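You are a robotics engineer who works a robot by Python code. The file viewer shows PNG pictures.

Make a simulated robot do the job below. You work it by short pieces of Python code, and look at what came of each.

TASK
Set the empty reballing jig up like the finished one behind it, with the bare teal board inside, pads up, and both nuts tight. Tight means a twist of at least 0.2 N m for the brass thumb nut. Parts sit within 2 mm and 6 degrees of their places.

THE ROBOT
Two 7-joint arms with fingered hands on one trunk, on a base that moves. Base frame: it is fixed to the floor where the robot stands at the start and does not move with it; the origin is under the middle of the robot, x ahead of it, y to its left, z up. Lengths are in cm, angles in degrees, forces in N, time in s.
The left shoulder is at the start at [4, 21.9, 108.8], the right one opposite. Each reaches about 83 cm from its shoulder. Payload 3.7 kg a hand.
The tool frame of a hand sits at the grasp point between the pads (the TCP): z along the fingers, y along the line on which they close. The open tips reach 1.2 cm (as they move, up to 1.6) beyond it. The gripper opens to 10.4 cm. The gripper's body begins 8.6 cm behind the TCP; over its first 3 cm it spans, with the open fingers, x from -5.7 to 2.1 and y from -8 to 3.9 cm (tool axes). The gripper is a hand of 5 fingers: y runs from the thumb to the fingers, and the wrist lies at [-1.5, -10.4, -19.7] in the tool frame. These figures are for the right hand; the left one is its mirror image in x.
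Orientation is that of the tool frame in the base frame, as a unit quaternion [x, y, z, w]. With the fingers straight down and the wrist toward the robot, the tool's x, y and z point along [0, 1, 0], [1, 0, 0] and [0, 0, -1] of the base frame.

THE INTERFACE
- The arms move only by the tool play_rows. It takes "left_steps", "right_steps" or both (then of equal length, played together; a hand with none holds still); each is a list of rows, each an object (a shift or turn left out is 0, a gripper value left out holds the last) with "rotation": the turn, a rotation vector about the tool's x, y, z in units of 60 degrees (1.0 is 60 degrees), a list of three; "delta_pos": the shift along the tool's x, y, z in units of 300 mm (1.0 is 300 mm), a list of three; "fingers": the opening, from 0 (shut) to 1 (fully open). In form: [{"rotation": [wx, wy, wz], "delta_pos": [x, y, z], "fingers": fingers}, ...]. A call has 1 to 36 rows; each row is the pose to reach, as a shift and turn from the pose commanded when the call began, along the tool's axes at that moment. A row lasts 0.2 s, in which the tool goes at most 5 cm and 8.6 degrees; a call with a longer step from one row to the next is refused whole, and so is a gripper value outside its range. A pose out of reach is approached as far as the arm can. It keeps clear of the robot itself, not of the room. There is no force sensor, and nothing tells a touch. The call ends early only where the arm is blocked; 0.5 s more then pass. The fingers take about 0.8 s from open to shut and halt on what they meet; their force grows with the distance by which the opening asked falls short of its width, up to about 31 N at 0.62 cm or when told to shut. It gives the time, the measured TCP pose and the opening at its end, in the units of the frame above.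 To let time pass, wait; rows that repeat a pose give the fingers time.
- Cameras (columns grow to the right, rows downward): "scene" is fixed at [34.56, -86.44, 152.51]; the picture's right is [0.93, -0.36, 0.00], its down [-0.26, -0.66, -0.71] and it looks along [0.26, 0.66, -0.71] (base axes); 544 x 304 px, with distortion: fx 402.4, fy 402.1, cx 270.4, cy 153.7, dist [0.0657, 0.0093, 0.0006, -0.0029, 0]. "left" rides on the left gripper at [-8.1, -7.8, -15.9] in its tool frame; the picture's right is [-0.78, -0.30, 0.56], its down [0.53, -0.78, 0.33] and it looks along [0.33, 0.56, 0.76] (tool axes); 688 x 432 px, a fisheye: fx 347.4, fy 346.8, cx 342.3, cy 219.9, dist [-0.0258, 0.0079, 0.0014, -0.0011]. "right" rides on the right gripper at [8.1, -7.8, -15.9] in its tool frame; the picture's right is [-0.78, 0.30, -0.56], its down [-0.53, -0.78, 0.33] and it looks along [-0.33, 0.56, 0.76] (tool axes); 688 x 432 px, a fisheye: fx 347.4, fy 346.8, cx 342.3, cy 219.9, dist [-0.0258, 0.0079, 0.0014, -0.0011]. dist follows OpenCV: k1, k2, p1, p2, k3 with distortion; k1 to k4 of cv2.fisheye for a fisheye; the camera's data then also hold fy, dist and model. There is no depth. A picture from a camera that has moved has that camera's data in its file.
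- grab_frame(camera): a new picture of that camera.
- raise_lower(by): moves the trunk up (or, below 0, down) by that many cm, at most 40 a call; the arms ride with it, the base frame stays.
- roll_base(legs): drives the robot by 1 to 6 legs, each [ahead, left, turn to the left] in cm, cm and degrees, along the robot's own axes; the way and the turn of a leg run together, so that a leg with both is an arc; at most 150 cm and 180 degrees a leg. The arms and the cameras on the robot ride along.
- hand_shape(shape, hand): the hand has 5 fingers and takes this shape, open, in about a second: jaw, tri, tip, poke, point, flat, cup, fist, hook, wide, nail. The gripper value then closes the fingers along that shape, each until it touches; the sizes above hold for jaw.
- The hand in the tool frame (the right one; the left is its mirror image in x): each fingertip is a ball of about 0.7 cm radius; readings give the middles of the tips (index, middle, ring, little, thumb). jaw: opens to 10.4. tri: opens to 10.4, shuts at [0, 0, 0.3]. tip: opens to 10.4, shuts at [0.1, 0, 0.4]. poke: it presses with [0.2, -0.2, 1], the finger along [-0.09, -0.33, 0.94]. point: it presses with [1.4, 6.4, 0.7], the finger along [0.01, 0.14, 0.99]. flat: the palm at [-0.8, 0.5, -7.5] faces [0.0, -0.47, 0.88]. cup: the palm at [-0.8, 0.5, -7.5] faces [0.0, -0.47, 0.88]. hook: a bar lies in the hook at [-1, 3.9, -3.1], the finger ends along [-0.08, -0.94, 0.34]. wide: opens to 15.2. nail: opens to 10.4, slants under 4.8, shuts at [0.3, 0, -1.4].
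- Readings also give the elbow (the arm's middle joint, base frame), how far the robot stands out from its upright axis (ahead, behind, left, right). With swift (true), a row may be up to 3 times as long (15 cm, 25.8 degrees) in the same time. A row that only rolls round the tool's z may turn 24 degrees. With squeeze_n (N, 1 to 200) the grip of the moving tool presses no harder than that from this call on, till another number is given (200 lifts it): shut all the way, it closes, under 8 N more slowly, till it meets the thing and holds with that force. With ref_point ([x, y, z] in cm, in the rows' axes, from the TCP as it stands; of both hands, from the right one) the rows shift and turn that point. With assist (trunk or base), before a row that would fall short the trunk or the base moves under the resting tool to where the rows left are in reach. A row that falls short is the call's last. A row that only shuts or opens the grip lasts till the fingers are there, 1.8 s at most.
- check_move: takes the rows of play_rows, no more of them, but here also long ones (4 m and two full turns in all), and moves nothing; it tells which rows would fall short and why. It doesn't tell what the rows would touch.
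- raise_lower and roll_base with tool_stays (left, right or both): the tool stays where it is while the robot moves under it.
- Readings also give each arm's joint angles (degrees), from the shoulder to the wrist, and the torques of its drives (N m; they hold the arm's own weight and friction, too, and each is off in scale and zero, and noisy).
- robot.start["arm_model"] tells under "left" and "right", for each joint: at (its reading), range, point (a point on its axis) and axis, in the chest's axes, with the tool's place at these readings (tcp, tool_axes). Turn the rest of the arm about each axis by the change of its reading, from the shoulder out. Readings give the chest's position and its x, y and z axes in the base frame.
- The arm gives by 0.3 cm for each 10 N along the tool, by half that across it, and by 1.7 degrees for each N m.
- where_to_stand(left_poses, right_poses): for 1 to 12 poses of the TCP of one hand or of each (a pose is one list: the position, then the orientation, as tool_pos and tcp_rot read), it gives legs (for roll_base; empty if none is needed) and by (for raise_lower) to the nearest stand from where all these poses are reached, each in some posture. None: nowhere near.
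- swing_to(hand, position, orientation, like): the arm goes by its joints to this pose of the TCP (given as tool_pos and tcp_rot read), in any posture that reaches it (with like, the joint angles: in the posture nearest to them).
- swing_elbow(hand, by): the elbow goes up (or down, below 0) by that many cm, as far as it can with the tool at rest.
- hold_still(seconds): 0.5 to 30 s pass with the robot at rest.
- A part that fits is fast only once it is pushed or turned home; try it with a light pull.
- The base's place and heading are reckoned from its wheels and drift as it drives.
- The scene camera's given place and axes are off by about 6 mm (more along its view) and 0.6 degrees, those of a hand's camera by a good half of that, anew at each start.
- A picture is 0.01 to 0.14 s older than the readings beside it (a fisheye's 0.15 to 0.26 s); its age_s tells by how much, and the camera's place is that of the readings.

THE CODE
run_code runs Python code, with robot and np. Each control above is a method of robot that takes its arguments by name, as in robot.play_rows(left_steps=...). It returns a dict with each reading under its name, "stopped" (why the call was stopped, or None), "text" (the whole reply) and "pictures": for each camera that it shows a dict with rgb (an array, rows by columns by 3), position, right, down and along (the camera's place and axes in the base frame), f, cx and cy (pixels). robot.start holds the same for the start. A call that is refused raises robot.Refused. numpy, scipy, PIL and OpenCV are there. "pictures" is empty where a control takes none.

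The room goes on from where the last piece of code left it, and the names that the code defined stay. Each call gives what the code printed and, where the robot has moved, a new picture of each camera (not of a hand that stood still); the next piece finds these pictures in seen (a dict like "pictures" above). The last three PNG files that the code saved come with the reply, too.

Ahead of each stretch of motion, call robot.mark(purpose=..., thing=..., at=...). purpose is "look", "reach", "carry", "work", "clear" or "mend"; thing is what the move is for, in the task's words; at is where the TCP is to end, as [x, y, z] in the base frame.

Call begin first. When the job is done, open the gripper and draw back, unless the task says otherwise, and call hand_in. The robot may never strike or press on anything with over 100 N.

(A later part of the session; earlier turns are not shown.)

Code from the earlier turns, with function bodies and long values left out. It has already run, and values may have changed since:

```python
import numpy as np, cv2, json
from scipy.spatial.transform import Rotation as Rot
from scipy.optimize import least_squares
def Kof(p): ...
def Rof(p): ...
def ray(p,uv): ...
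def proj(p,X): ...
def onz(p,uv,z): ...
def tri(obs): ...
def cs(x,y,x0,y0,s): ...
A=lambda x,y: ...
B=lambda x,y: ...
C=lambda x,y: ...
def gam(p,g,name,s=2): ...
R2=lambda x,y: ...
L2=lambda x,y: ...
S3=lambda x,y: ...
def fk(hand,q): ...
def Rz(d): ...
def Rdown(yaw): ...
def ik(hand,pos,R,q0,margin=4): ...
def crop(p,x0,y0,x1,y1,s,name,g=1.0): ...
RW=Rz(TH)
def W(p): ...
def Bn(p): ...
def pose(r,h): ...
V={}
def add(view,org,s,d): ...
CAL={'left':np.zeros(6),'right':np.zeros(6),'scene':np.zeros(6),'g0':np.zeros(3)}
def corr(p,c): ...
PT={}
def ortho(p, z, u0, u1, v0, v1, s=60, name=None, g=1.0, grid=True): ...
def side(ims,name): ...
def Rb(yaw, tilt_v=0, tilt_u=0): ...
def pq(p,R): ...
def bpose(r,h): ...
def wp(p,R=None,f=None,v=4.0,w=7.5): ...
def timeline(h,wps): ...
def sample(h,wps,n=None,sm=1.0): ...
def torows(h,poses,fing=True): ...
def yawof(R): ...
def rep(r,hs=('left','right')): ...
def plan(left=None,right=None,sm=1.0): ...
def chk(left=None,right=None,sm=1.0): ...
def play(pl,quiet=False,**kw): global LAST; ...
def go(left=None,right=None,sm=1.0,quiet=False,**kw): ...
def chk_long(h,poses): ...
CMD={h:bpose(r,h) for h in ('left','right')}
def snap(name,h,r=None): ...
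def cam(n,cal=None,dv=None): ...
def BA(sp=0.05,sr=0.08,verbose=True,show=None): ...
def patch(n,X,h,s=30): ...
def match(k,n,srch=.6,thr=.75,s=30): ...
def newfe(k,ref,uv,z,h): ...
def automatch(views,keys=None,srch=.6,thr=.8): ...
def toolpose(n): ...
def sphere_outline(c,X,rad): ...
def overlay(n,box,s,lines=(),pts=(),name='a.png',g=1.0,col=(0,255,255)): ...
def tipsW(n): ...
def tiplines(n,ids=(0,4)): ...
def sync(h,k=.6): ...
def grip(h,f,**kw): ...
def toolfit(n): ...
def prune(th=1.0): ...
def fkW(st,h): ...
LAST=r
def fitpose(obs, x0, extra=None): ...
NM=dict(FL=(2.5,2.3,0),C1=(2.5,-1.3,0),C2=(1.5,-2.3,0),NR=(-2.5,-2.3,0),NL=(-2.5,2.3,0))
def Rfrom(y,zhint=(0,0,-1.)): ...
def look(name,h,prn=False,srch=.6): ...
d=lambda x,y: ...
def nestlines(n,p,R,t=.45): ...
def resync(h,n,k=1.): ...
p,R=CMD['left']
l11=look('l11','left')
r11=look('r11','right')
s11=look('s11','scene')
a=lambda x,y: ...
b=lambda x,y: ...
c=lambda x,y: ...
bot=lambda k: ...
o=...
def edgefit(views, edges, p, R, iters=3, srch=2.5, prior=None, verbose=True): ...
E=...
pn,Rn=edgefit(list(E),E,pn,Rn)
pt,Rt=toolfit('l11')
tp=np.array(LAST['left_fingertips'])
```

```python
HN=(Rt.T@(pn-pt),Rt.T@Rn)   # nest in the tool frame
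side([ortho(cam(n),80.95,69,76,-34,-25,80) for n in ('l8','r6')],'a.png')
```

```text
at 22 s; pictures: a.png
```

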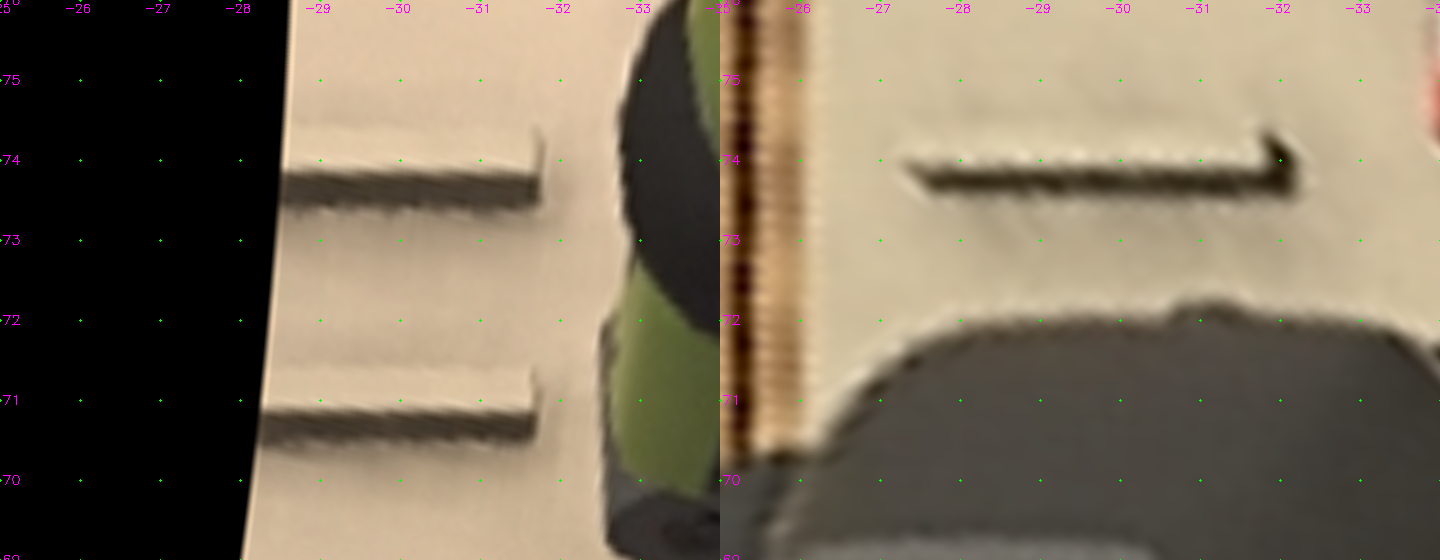

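```python
def toolfor(p,R,H):
    Rt=R@H[1].T; return p-Rt@H[0],Rt
resync('left','l11',.5)
pg,Rg=toolfor(np.array([72.45,-29.4,81.40]),Rz(-.6),HN); print(pg,yawof(Rg))
robot.mark(purpose="mend",thing="black nest",at=list(W(pg)))
p,R=CMD['left']
r=go(left=[wp(p+[.6,.6,.6],v=1.2),wp(pg+[0,0,1.8],Rg,v=2.2,w=6),wp(pg,v=.7)])
l12=look('l12','left')
pt,Rt=toolfit('l12'); pn,Rn=pt+Rt@HN[0],Rt@HN[1]; print(pn,Rot.from_matrix(Rn).as_euler('xyz',degrees=True))
overlay('l12',(290,190,420,360),7,nestlines('l12',pn,Rn)+tiplines('l12'),name='a.png',g=.55)
```

```text
[ 73.03 -29.17  81.31] -98.9994106062612
t 24.0 stopped None
left [ 72.9  -29.27  81.47] err [-0.14 -0.1   0.16] [-0.17 -0.13 -0.21] yaw -99.2 w 4.15 
  q [86.8, 30.1, -100.8, 98.6, 90.3, -37.0, -40.0] tq [13.0, 0.36, 7.22, -0.41, 0.0, 0.72, 0.07] 
  tips [[-0.05, 2.82, 0.38], [0.96, -0.16, -5.91], [2.44, -0.54, -6.57], [3.73, -0.6, -7.1], [0.09, -2.84, 0.31]]
l12 5; 

l12 tool [ 72.87 -29.26  81.61] dv [-0.07 -0.03 -0.1  -0.01 -0.09 -0.05]
[ 72.29 -29.49  81.7 ] [-0.25 -0.16 -0.76]
at 24 s; pictures: scene, left, a.png
```

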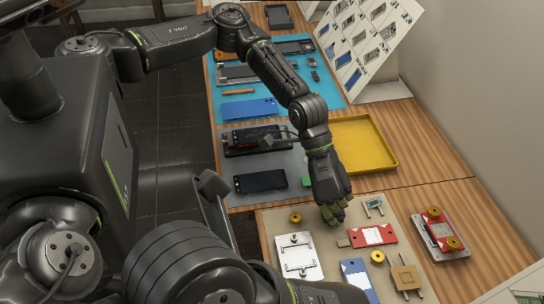

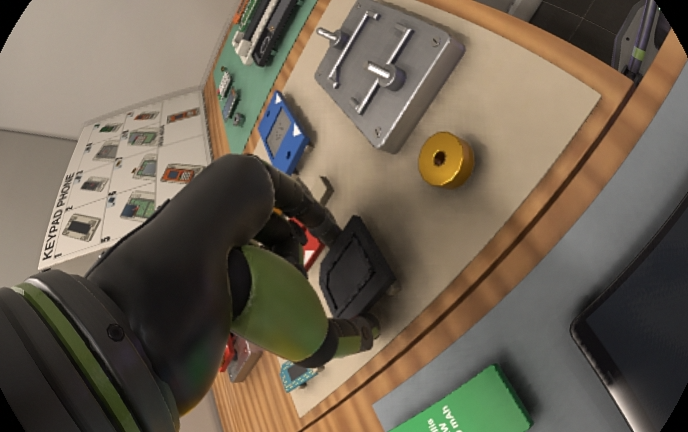

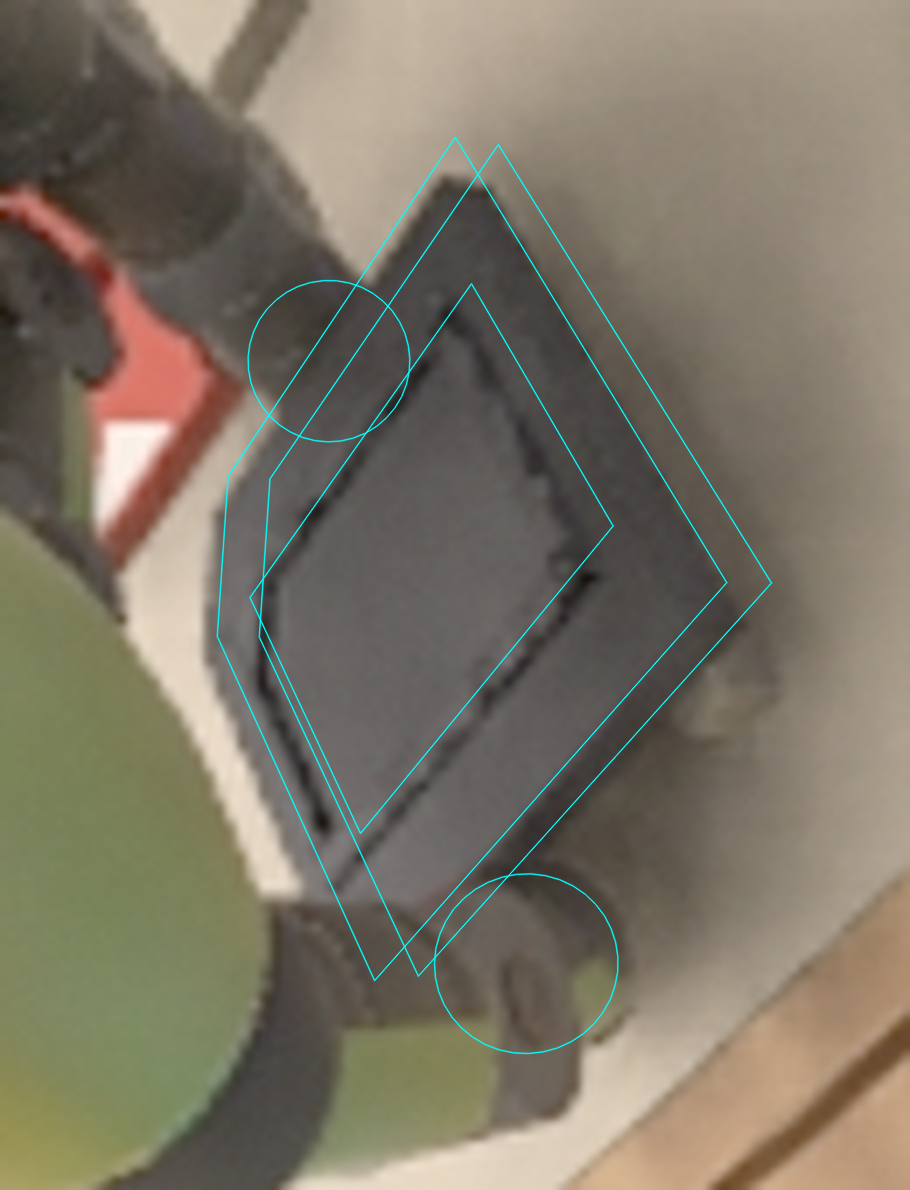

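```python
Ms=[];Mr=[]
for n,v in V.items():
    if 'st' in v and v['hand']!='scene' and (v['hand']=='left' or n in('r2','r11')):
        p,R=toolpose(n); m=R.T@(v['p']['position']-p); Rm=R.T@Rof(v['p'])
        if v['hand']=='right': m=m*[-1,1,1]; Rm=np.diag([-1,1,1])@Rm@np.diag([-1,1,1])
        Ms.append(m);Mr.append(Rm); print(n,m,np.degrees(Rot.from_matrix(Rm).as_rotvec()))
Ms=np.array(Ms); print(Ms.mean(0),Ms.std(0))
MT={'left':(np.array([-8.12,-7.84,-15.88]),Rot.from_matrix(np.array(Mr)).mean().as_matrix())}
MT['right']=(MT['left'][0]*[-1,1,1],np.diag([-1,1,1])@MT['left'][1]@np.diag([-1,1,1]))
def mount(h):
    m,Rm=MT[h]; c=CAL[h]; return m+Rm@c[:3],Rm@Rot.from_rotvec(np.radians(c[3:])).as_matrix()
def toolfit(n):
    c=cam(n); m,Rm=mount(V[n]['hand']); R=Rof(c)@Rm.T; return Bn(c['position']-R@m),RW.T@R
def tiplines(n,ids=(0,4)):
    v=V[n]; p,R=toolfit(n); T=W(p+np.array(v['st'][v['hand']+'_fingertips'])@R.T); return [sphere_outline(cam(n),t,.7) for t in T[list(ids)]]
for n in V:
    if 'st' in V[n] and V[n]['hand']=='left': print(n,toolfit(n)[0],bpose(V[n]['st'],'left')[0],fkW(V[n]['st'],'left')[0])
```

```text
l2 [ -8.2   -8.03 -15.89] [ -38.77  -38.48 -143.64]
r2 [ -8.16  -7.96 -15.76] [ -38.57  -38.63 -143.57]
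l3 [ -8.28  -7.93 -15.9 ] [ -38.78  -38.42 -143.57]
l4 [ -8.17  -7.92 -15.79] [ -38.61  -38.38 -143.69]
l5 [ -8.43  -7.87 -15.7 ] [ -38.83  -38.52 -143.56]
l6 [ -8.27  -7.82 -15.83] [ -38.79  -38.38 -143.6 ]
l7 [ -8.26  -7.84 -15.83] [ -38.8   -38.44 -143.59]
l8 [ -8.17  -7.84 -15.98] [ -38.39  -38.48 -143.47]
l9 [ -8.19  -7.81 -15.84] [ -38.74  -38.69 -143.53]
l10 [ -8.28  -7.78 -15.89] [ -38.73  -38.46 -143.84]
l11 [ -8.44  -7.78 -16.06] [ -38.68  -38.54 -143.61]
r11 [ -8.11  -7.84 -15.73] [ -38.58  -38.44 -143.76]
l12 [ -8.09  -7.83 -15.82] [ -38.53  -38.45 -143.54]
[ -8.23  -7.87 -15.85] [0.1  0.07 0.1 ]
l2 [ 60.06 -34.21 109.03] [ 60.21 -34.14 109.03] [ 60.14 -33.92 109.15]
l3 [ 73.07 -29.3   86.49] [ 73.14 -29.09  86.63] [ 73.02 -28.96  86.61]
l4 [ 72.75 -29.21  82.09] [ 72.85 -29.26  82.12] [ 72.74 -28.9   82.04]
l5 [ 72.73 -29.23  81.72] [ 72.75 -29.02  81.83] [ 72.71 -28.92  81.83]
l6 [ 62.7  -38.51  83.41] [ 62.72 -38.35  83.49] [ 62.69 -38.32  83.45]
l7 [ 62.71 -38.49  83.4 ] [ 62.74 -38.35  83.5 ] [ 62.69 -38.33  83.44]
l8 [ 67.83 -37.56  84.81] [ 67.93 -37.56  84.53] [ 67.88 -37.4   84.65]
l9 [ 67.67 -37.83  81.59] [ 67.77 -37.82  81.75] [ 67.71 -37.67  81.62]
l10 [ 67.66 -37.91  81.57] [ 67.88 -37.85  81.47] [ 67.71 -37.82  81.59]
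l11 [ 67.54 -37.97  83.87] [ 67.71 -37.77  83.83] [ 67.54 -37.8   83.93]
l12 [ 72.9  -29.28  81.54] [ 72.9  -29.27  81.47] [ 72.89 -29.03  81.54]
at 24 s; pictures: none, as the robot has not moved
```

```python
pn11=np.array([67.43,-38.25,83.96]); Rn11=Rot.from_euler('xyz',[6.37,19.84,19.26],degrees=True).as_matrix()
pt,Rt=toolfit('l11'); HN=(Rt.T@(pn11-pt),Rt.T@Rn11)
pt,Rt=toolfit('l12'); pn,Rn=pt+Rt@HN[0],Rt@HN[1]; print(pn,Rot.from_matrix(Rn).as_euler('xyz',degrees=True))
print('tips in nest frame',(pt+np.array(LAST['left_fingertips'])[[0,4]]@Rt.T-pn)@Rn)
print(Bn(PT['nFL']),Bn(PT['nCh']))
overlay('l12',(290,190,420,360),7,nestlines('l12',pn,Rn)+tiplines('l12'),name='a.png',g=.55)
crop(l12,300,0,480,200,6,'b.png',.8)
```

```text
[ 72.67 -29.5   81.59] [-0.13 -0.13 -0.83]
tips in nest frame [[-0.11 -2.58 -0.45]
 [ 0.83  3.01 -0.27]]
[ 75.26 -27.19  81.39] [ 75.27 -30.76  81.38]
at 24 s; pictures: a.png, b.png
```

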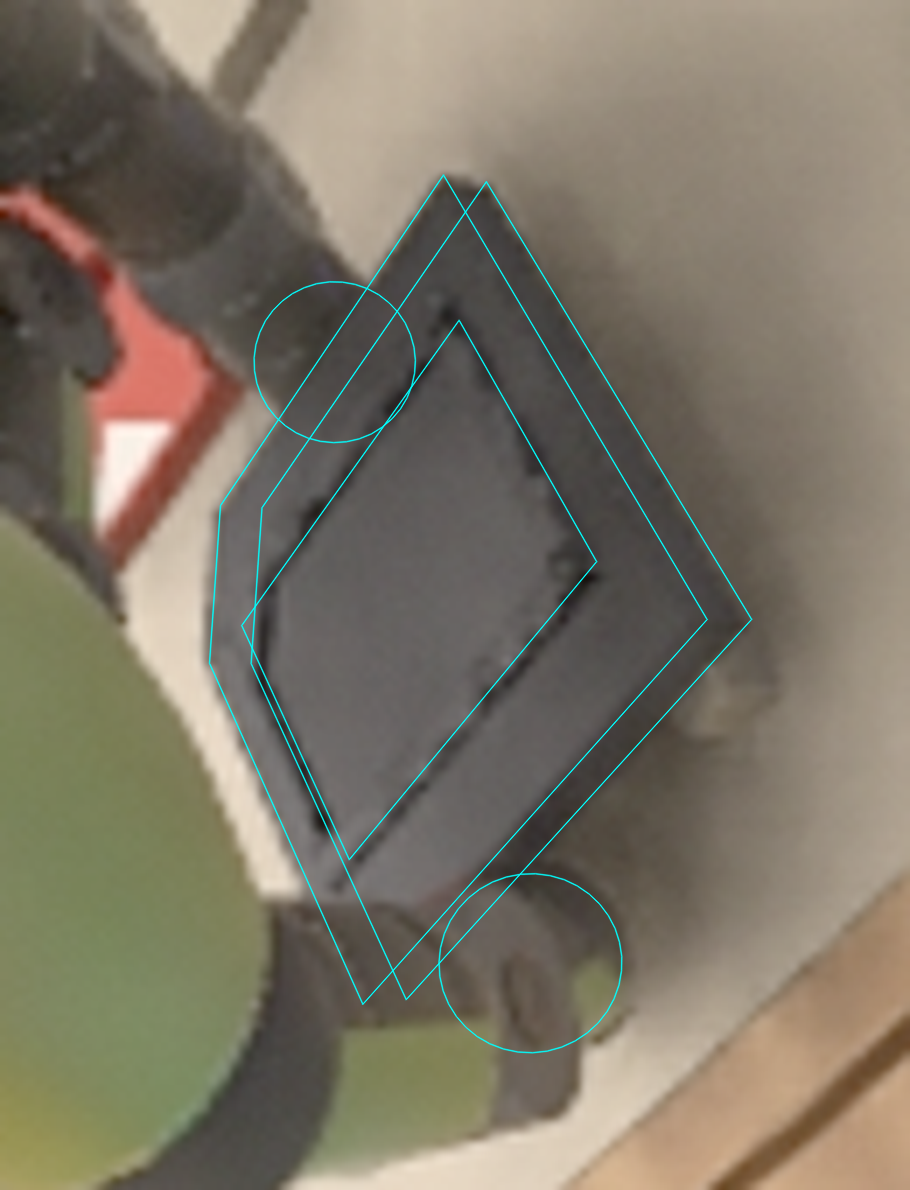

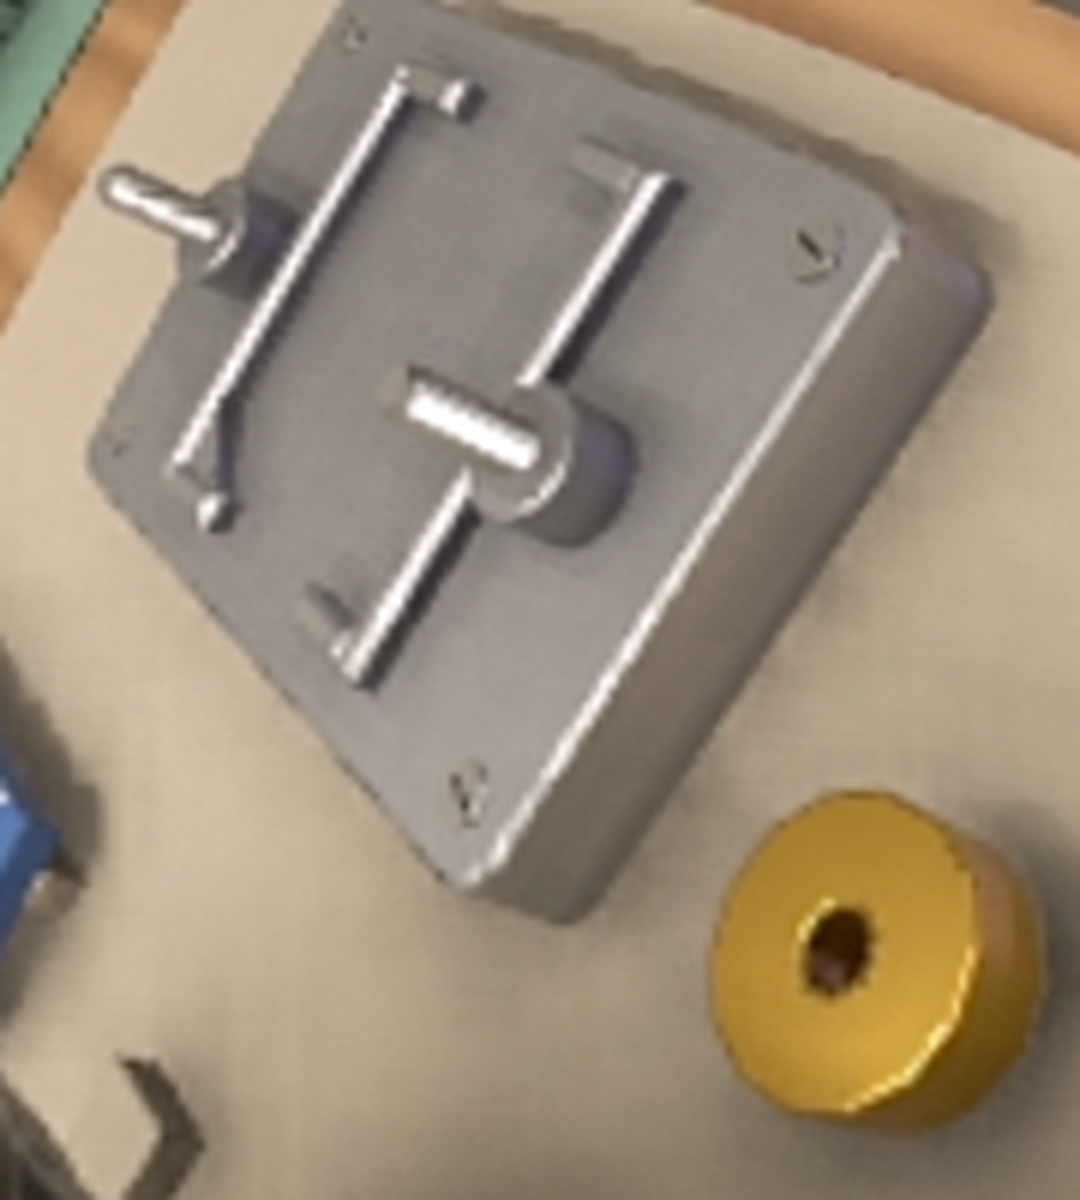

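```python
p,R=CMD['left']; p=p+[0,0,-.17]
r=play({'left':[(p,R,0.0),(p,R,.55),(p,R,.55)]},quiet=True)
CMD['left']=(toolfit('l12')[0]+[0,0,-.3],R)
p,R=CMD['left']
robot.mark(purpose="mend",thing="black nest",at=list(W([72.75,-29.5,81.5])))
r=go(left=[wp(p+[0,0,2.2],f=.58,v=1.3),wp([72.75,-29.5,84.2],Rb(-.7),.6,w=8),wp([72.75,-29.5,83.3],v=1)])
l13=look('l13','left')
E={'l13':[(bot('NR'),bot('NL'),.05,.4),(NM['FL'],NM['NL'],.05,.6),(NM['C2'],NM['C1'],.15,.85),(NM['C1'],NM['FL'],.05,.95),(bot('NR'),bot('C2'),.35,.75)]}
pn,Rn=edgefit(['l13'],E,np.array([72.67,-29.5,81.39]),Rz(-.8),srch=4,iters=4,prior=[1,1,.005,.01,.01,10])
overlay('l13',(290,190,440,380),6,nestlines('l13',pn,Rn)+tiplines('l13'),name='a.png',g=.55)
```

```text
t 29.6 stopped None
left [ 72.93 -29.39  83.42] err [0.18 0.11 0.12] [-0.16 -0.01  0.02] yaw -0.7 w 6.37 
  q [79.3, 17.9, -89.2, 105.1, 42.4, -87.8, 87.1] tq [13.59, -0.37, 7.18, 0.21, -0.86, 0.17, 0.01] 
  tips [[0.05, 3.79, 0.38], [0.94, -0.39, -4.71], [2.44, -0.76, -5.49], [3.61, -0.8, -6.24], [0.03, -3.91, 0.27]]
l13 17; 

l13 tool [ 72.71 -29.5   83.45] dv [ 0.   -0.02 -0.15  0.02  0.02 -0.06]
edgefit 48 rms 0.33 [ 72.68 -29.33  81.39] [ 0.   -0.   -1.65]
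at 30 s; pictures: scene, left, a.png
```

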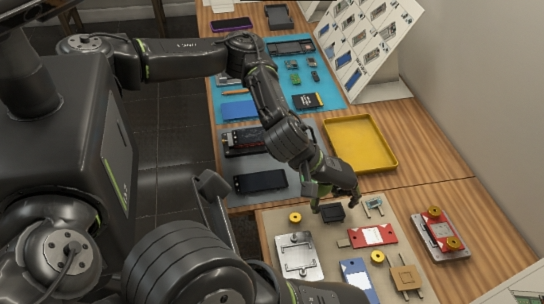

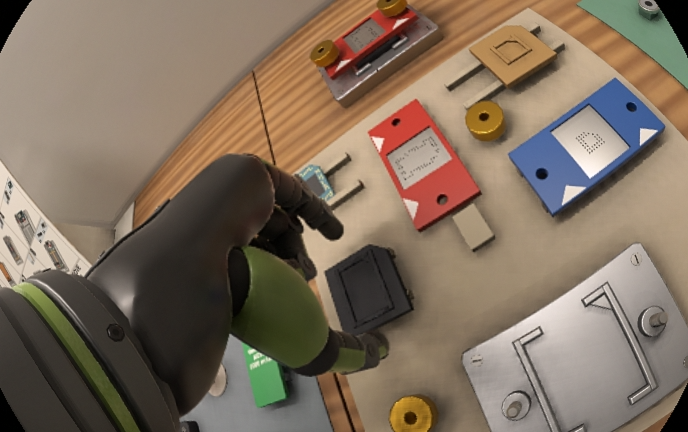

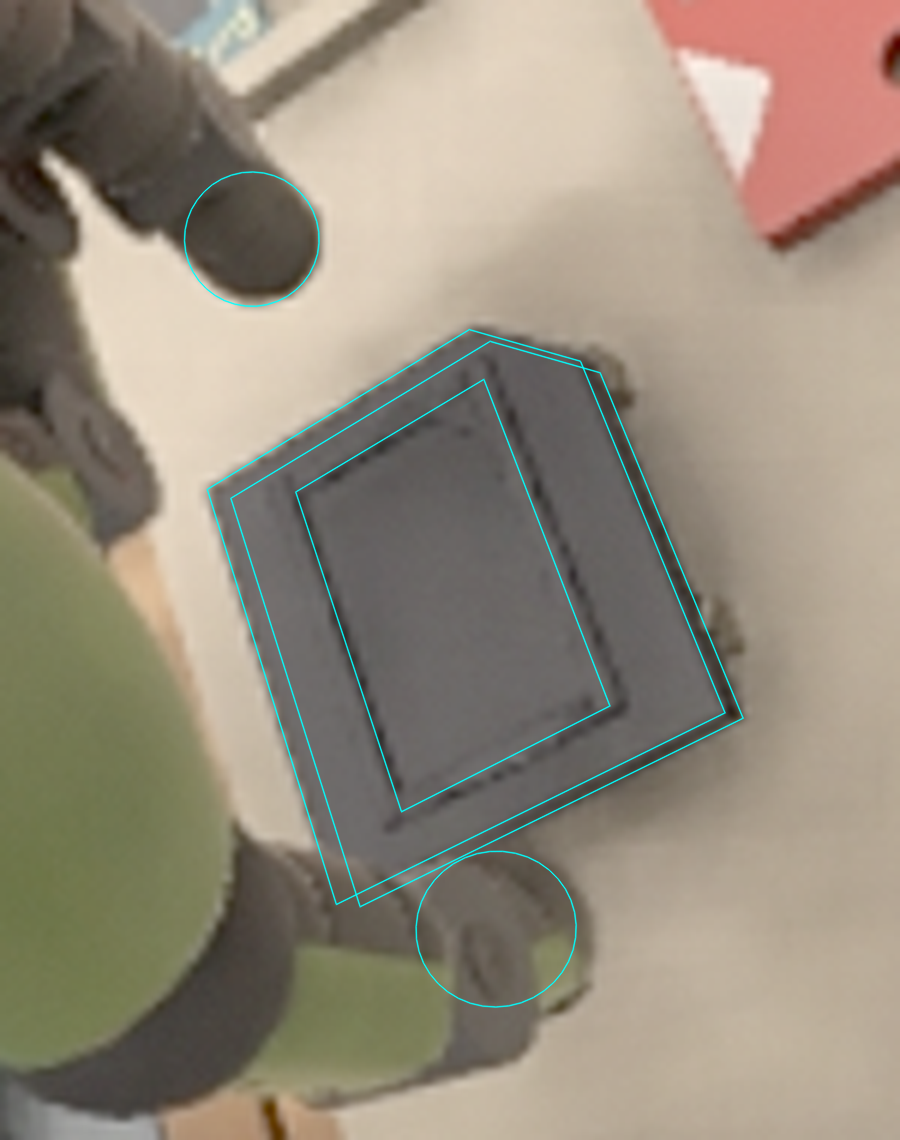

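```python
resync('left','l13',.9)
pg=np.array([pn[0]+.15,pn[1]-.02,81.45])
robot.mark(purpose="reach",thing="black nest",at=list(W(pg)))
pl=plan(left=[wp(pg,Rb(-1.5),.57,v=.9)]); pl['left']+=[(pg,Rb(-1.5),.57),(pg,Rb(-1.5),0.)]
r=play(pl,squeeze_n=6)
l14=look('l14','left')
pt,Rt=toolfit('l14'); print('tips in nest frame',(pt+np.array(LAST['left_fingertips'])[[0,4]]@Rt.T-pn)@Rn)
overlay('l14',(290,190,440,380),6,nestlines('l14',pn,Rn)+tiplines('l14'),name='a.png',g=.55)
```

```text
t 31.5 stopped None
left [ 72.96 -29.28  81.38] err [ 0.13  0.07 -0.07] [ 0.42 -0.21  0.08] yaw -1.4 w 5.02 
  q [77.4, 17.8, -90.6, 104.2, 40.1, -86.3, 86.8] tq [12.67, 0.01, 6.37, 0.57, -0.37, 0.05, 0.04] 
  tips [[0.16, 3.19, 0.37], [0.94, -0.39, -4.71], [2.52, -0.74, -5.59], [3.62, -0.78, -6.09], [0.01, -3.2, 0.25]]
l14 14; 

l14 tool [ 72.87 -29.35  81.38] dv [ 0.08  0.04  0.02 -0.02 -0.01 -0.01]
tips in nest frame [[ 3.38  0.17 -0.37]
 [-3.01 -0.01 -0.28]]
at 31 s; pictures: scene, left, a.png
```

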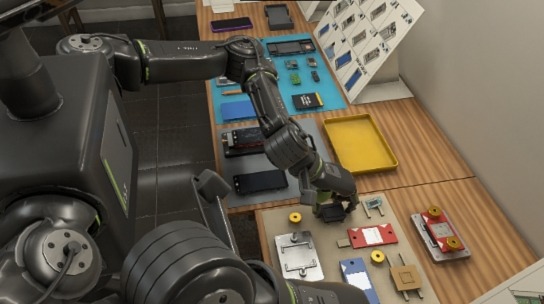

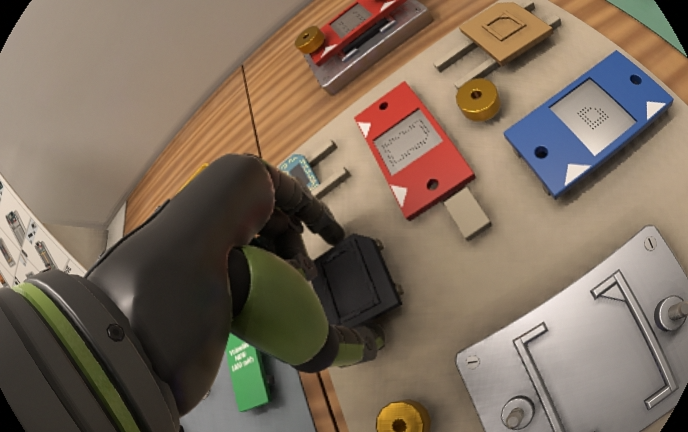

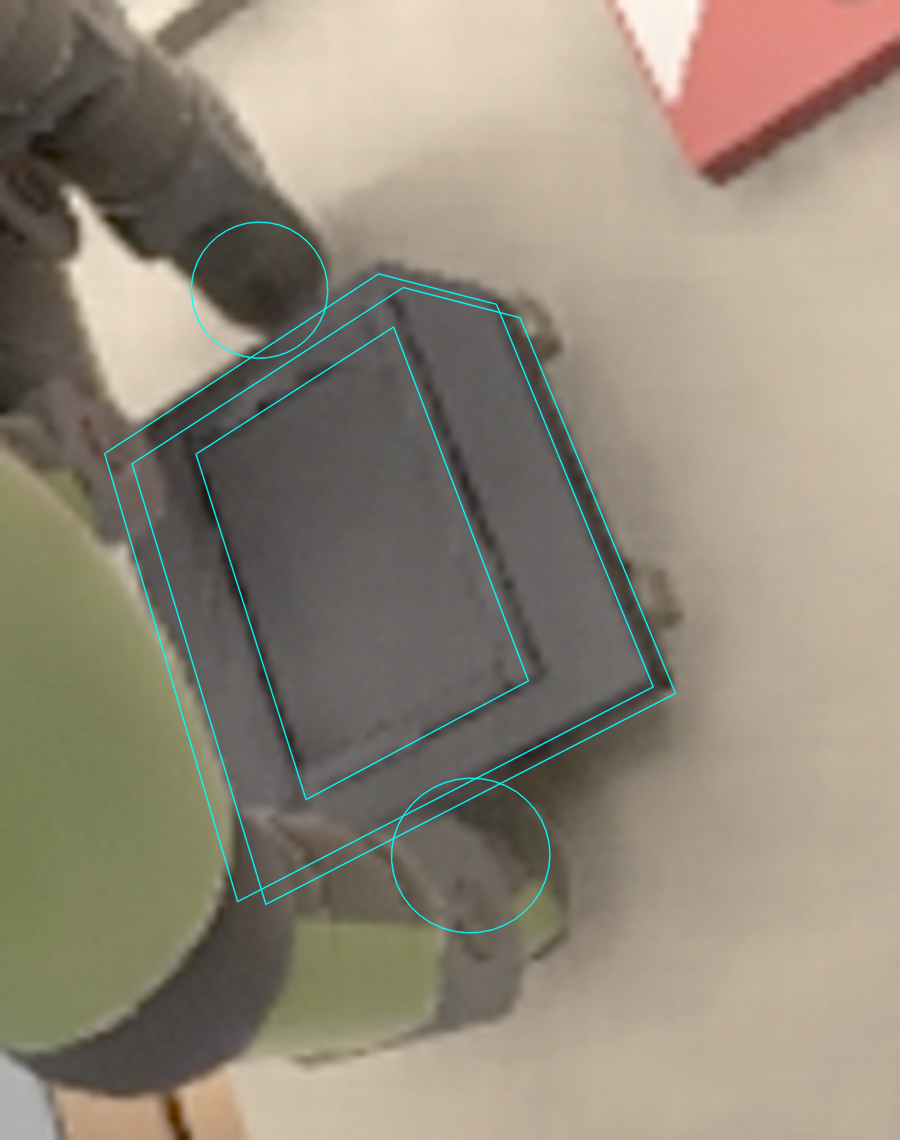

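```python
resync('left','l14',.5)
robot.mark(purpose="carry",thing="black nest",at=list(W([62.85,-38.5,83.3])))
p,R=CMD['left']
pl=plan(left=[wp(p+[0,0,1.0],v=.7),wp(p+[-.5,-.8,4.2],v=1.6),wp([63.4,-38.2,85.6],Rb(-.4),v=2.5),wp([62.85,-38.5,84.6],v=1.2),wp([62.85,-38.5,83.4],v=.8)],sm=1.5)
pl['left']=[(p,R,0.)]+pl['left']
r=play(pl)
l15=look('l15','left'); r15=look('r15','right'); s15=look('s15','scene')
crop(l15,280,170,490,390,5,'a.png',.7); crop(r15,25,125,125,225,10,'b.png',.7)
```

```text
t 34.8 stopped None
left [ 62.93 -38.4   83.29] err [ 0.08  0.1  -0.11] [ 0.18 -0.15 -0.03] yaw -0.4 w 4.42 
  q [78.0, 0.1, -91.5, 108.4, 42.1, -102.5, 102.9] tq [11.7, -1.34, 7.29, -0.17, -0.67, -0.03, 0.04] 
  tips [[-0.01, 2.92, 0.45], [0.89, -0.33, -5.88], [2.52, -0.5, -6.52], [3.67, -0.61, -7.03], [-0.05, -3.13, 0.3]]
l15 15; 

l15 tool [ 62.77 -38.47  83.2 ] dv [-0.03 -0.01 -0.05  0.02  0.1   0.14]
r15 19; 

r15 tool [ 57.5  -64.54 108.55] dv [ 0.01  0.02  0.    0.02 -0.01 -0.02]
s15 12;
at 35 s; pictures: scene, left, a.png, b.png
```

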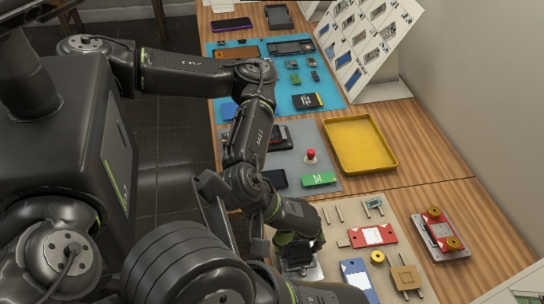

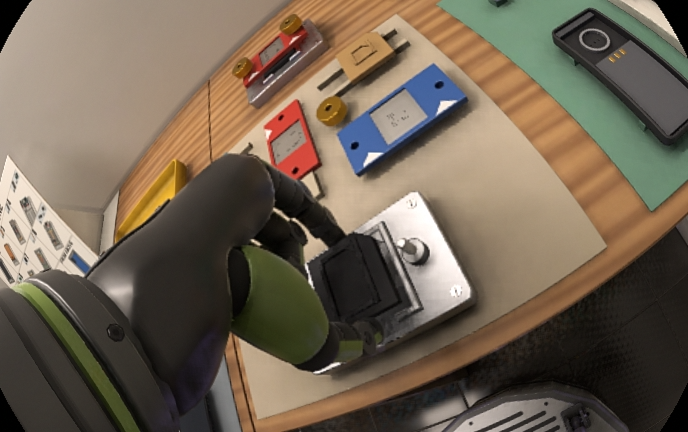

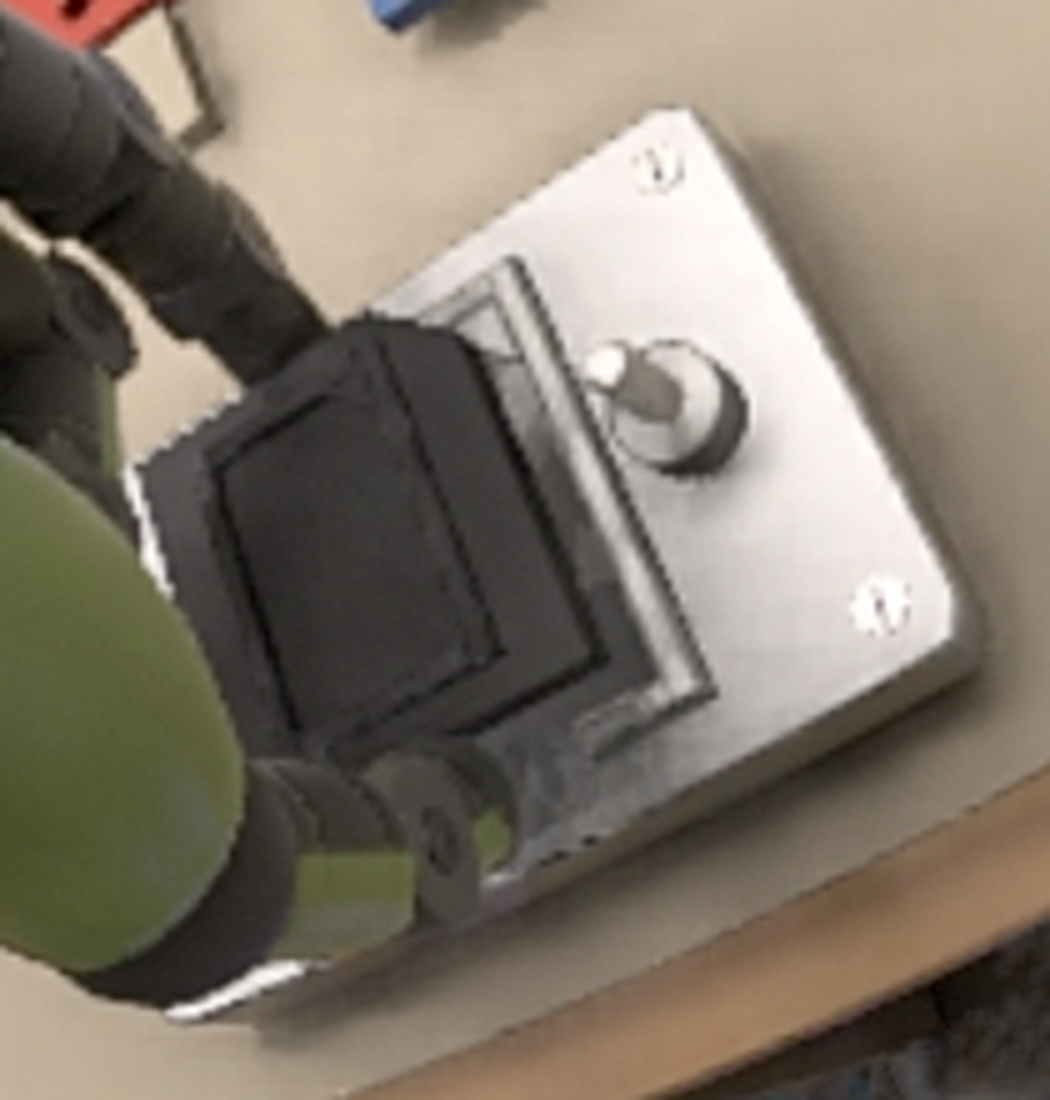

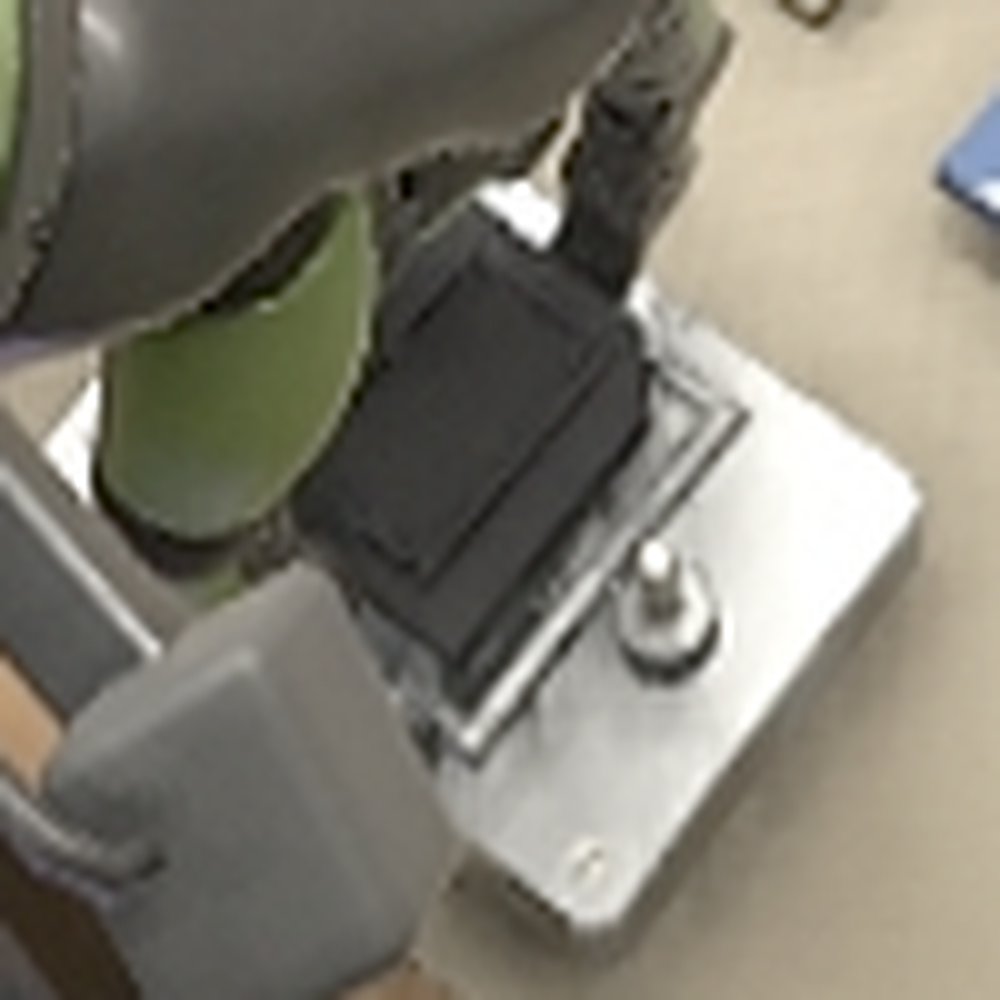

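```python
pt,Rt=toolfit('l15'); p14,R14=toolfit('l14')
pn0=pt+Rt@R14.T@(pn+[.1,0,0]-p14); Rn0=Rt@R14.T@Rn
E={'l15':[(bot('NR'),bot('NL'),.03,.35),(NM['FL'],NM['NL'],.03,.25),(NM['C2'],NM['C1'],.15,.85),(NM['C1'],NM['FL'],.55,.95),(NM['C1'],NM['FL'],.02,.12),(bot('NR'),bot('C2'),.1,.9)],
   'r15':[(NM['FL'],NM['C1'],.05,.4),(bot('C2'),bot('NR'),.05,.6)]}
pn15,Rn15=edgefit(['l15','r15'],E,pn0,Rn0,srch=3,iters=4,prior=[1,1,.05,1,1,10]); print(pn0)
JC=np.mean([Bn(PT[k]) for k in ('jFL','jFR','jNL','jNR')],0); print('jig',JC); JR=Rz(-.4)
def jiglines(n,p=None,R=None,h=.3):
    p=JC if p is None else p; R=JR if R is None else R; L=[]
    for s in (1,-1):
        L.append(np.array([[3,s*1.2,h],[3,s*2.8,h],[-3,s*2.8,h],[-3,s*1.2,h],[-2.6,s*1.2,h],[-2.6,s*2.4,h],[2.6,s*2.4,h],[2.6,s*1.2,h],[3,s*1.2,h]]))
        t=np.linspace(0,2*np.pi,30)
        for rad,z in ((.72,0),(.72,.75),(.27,.75),(.27,2.4)): L.append(np.c_[rad*np.cos(t),s*3.85+rad*np.sin(t),np.full(30,z)])
    L.append(np.array([[3.72,5.5,0],[3.72,-5.5,0],[-3.72,-5.5,0],[-3.72,5.5,0],[3.72,5.5,0]]))
    out=[]
    for Q in L:
        Q=np.vstack([np.linspace(Q[i],Q[i+1],6) for i in range(len(Q)-1)]); out.append(proj(cam(n),W(p+Q@R.T)))
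    return out
overlay('l15',(290,180,485,350),7,nestlines('l15',pn15,Rn15)+jiglines('l15'),name='a.png',g=.7)
overlay('l12',(300,0,480,170),7,jiglines('l12'),name='b.png',g=.8)
overlay('l11',(350,135,540,370),5,jiglines('l11'),name='c.png',g=.8)
```

```text
edgefit 56 rms 0.41 [ 62.71 -38.52  83.27] [-1.42 -0.4  -0.51]
[ 62.69 -38.46  83.21]
jig [ 62.67 -38.49  81.59]
at 35 s; pictures: a.png, b.png, c.png
```

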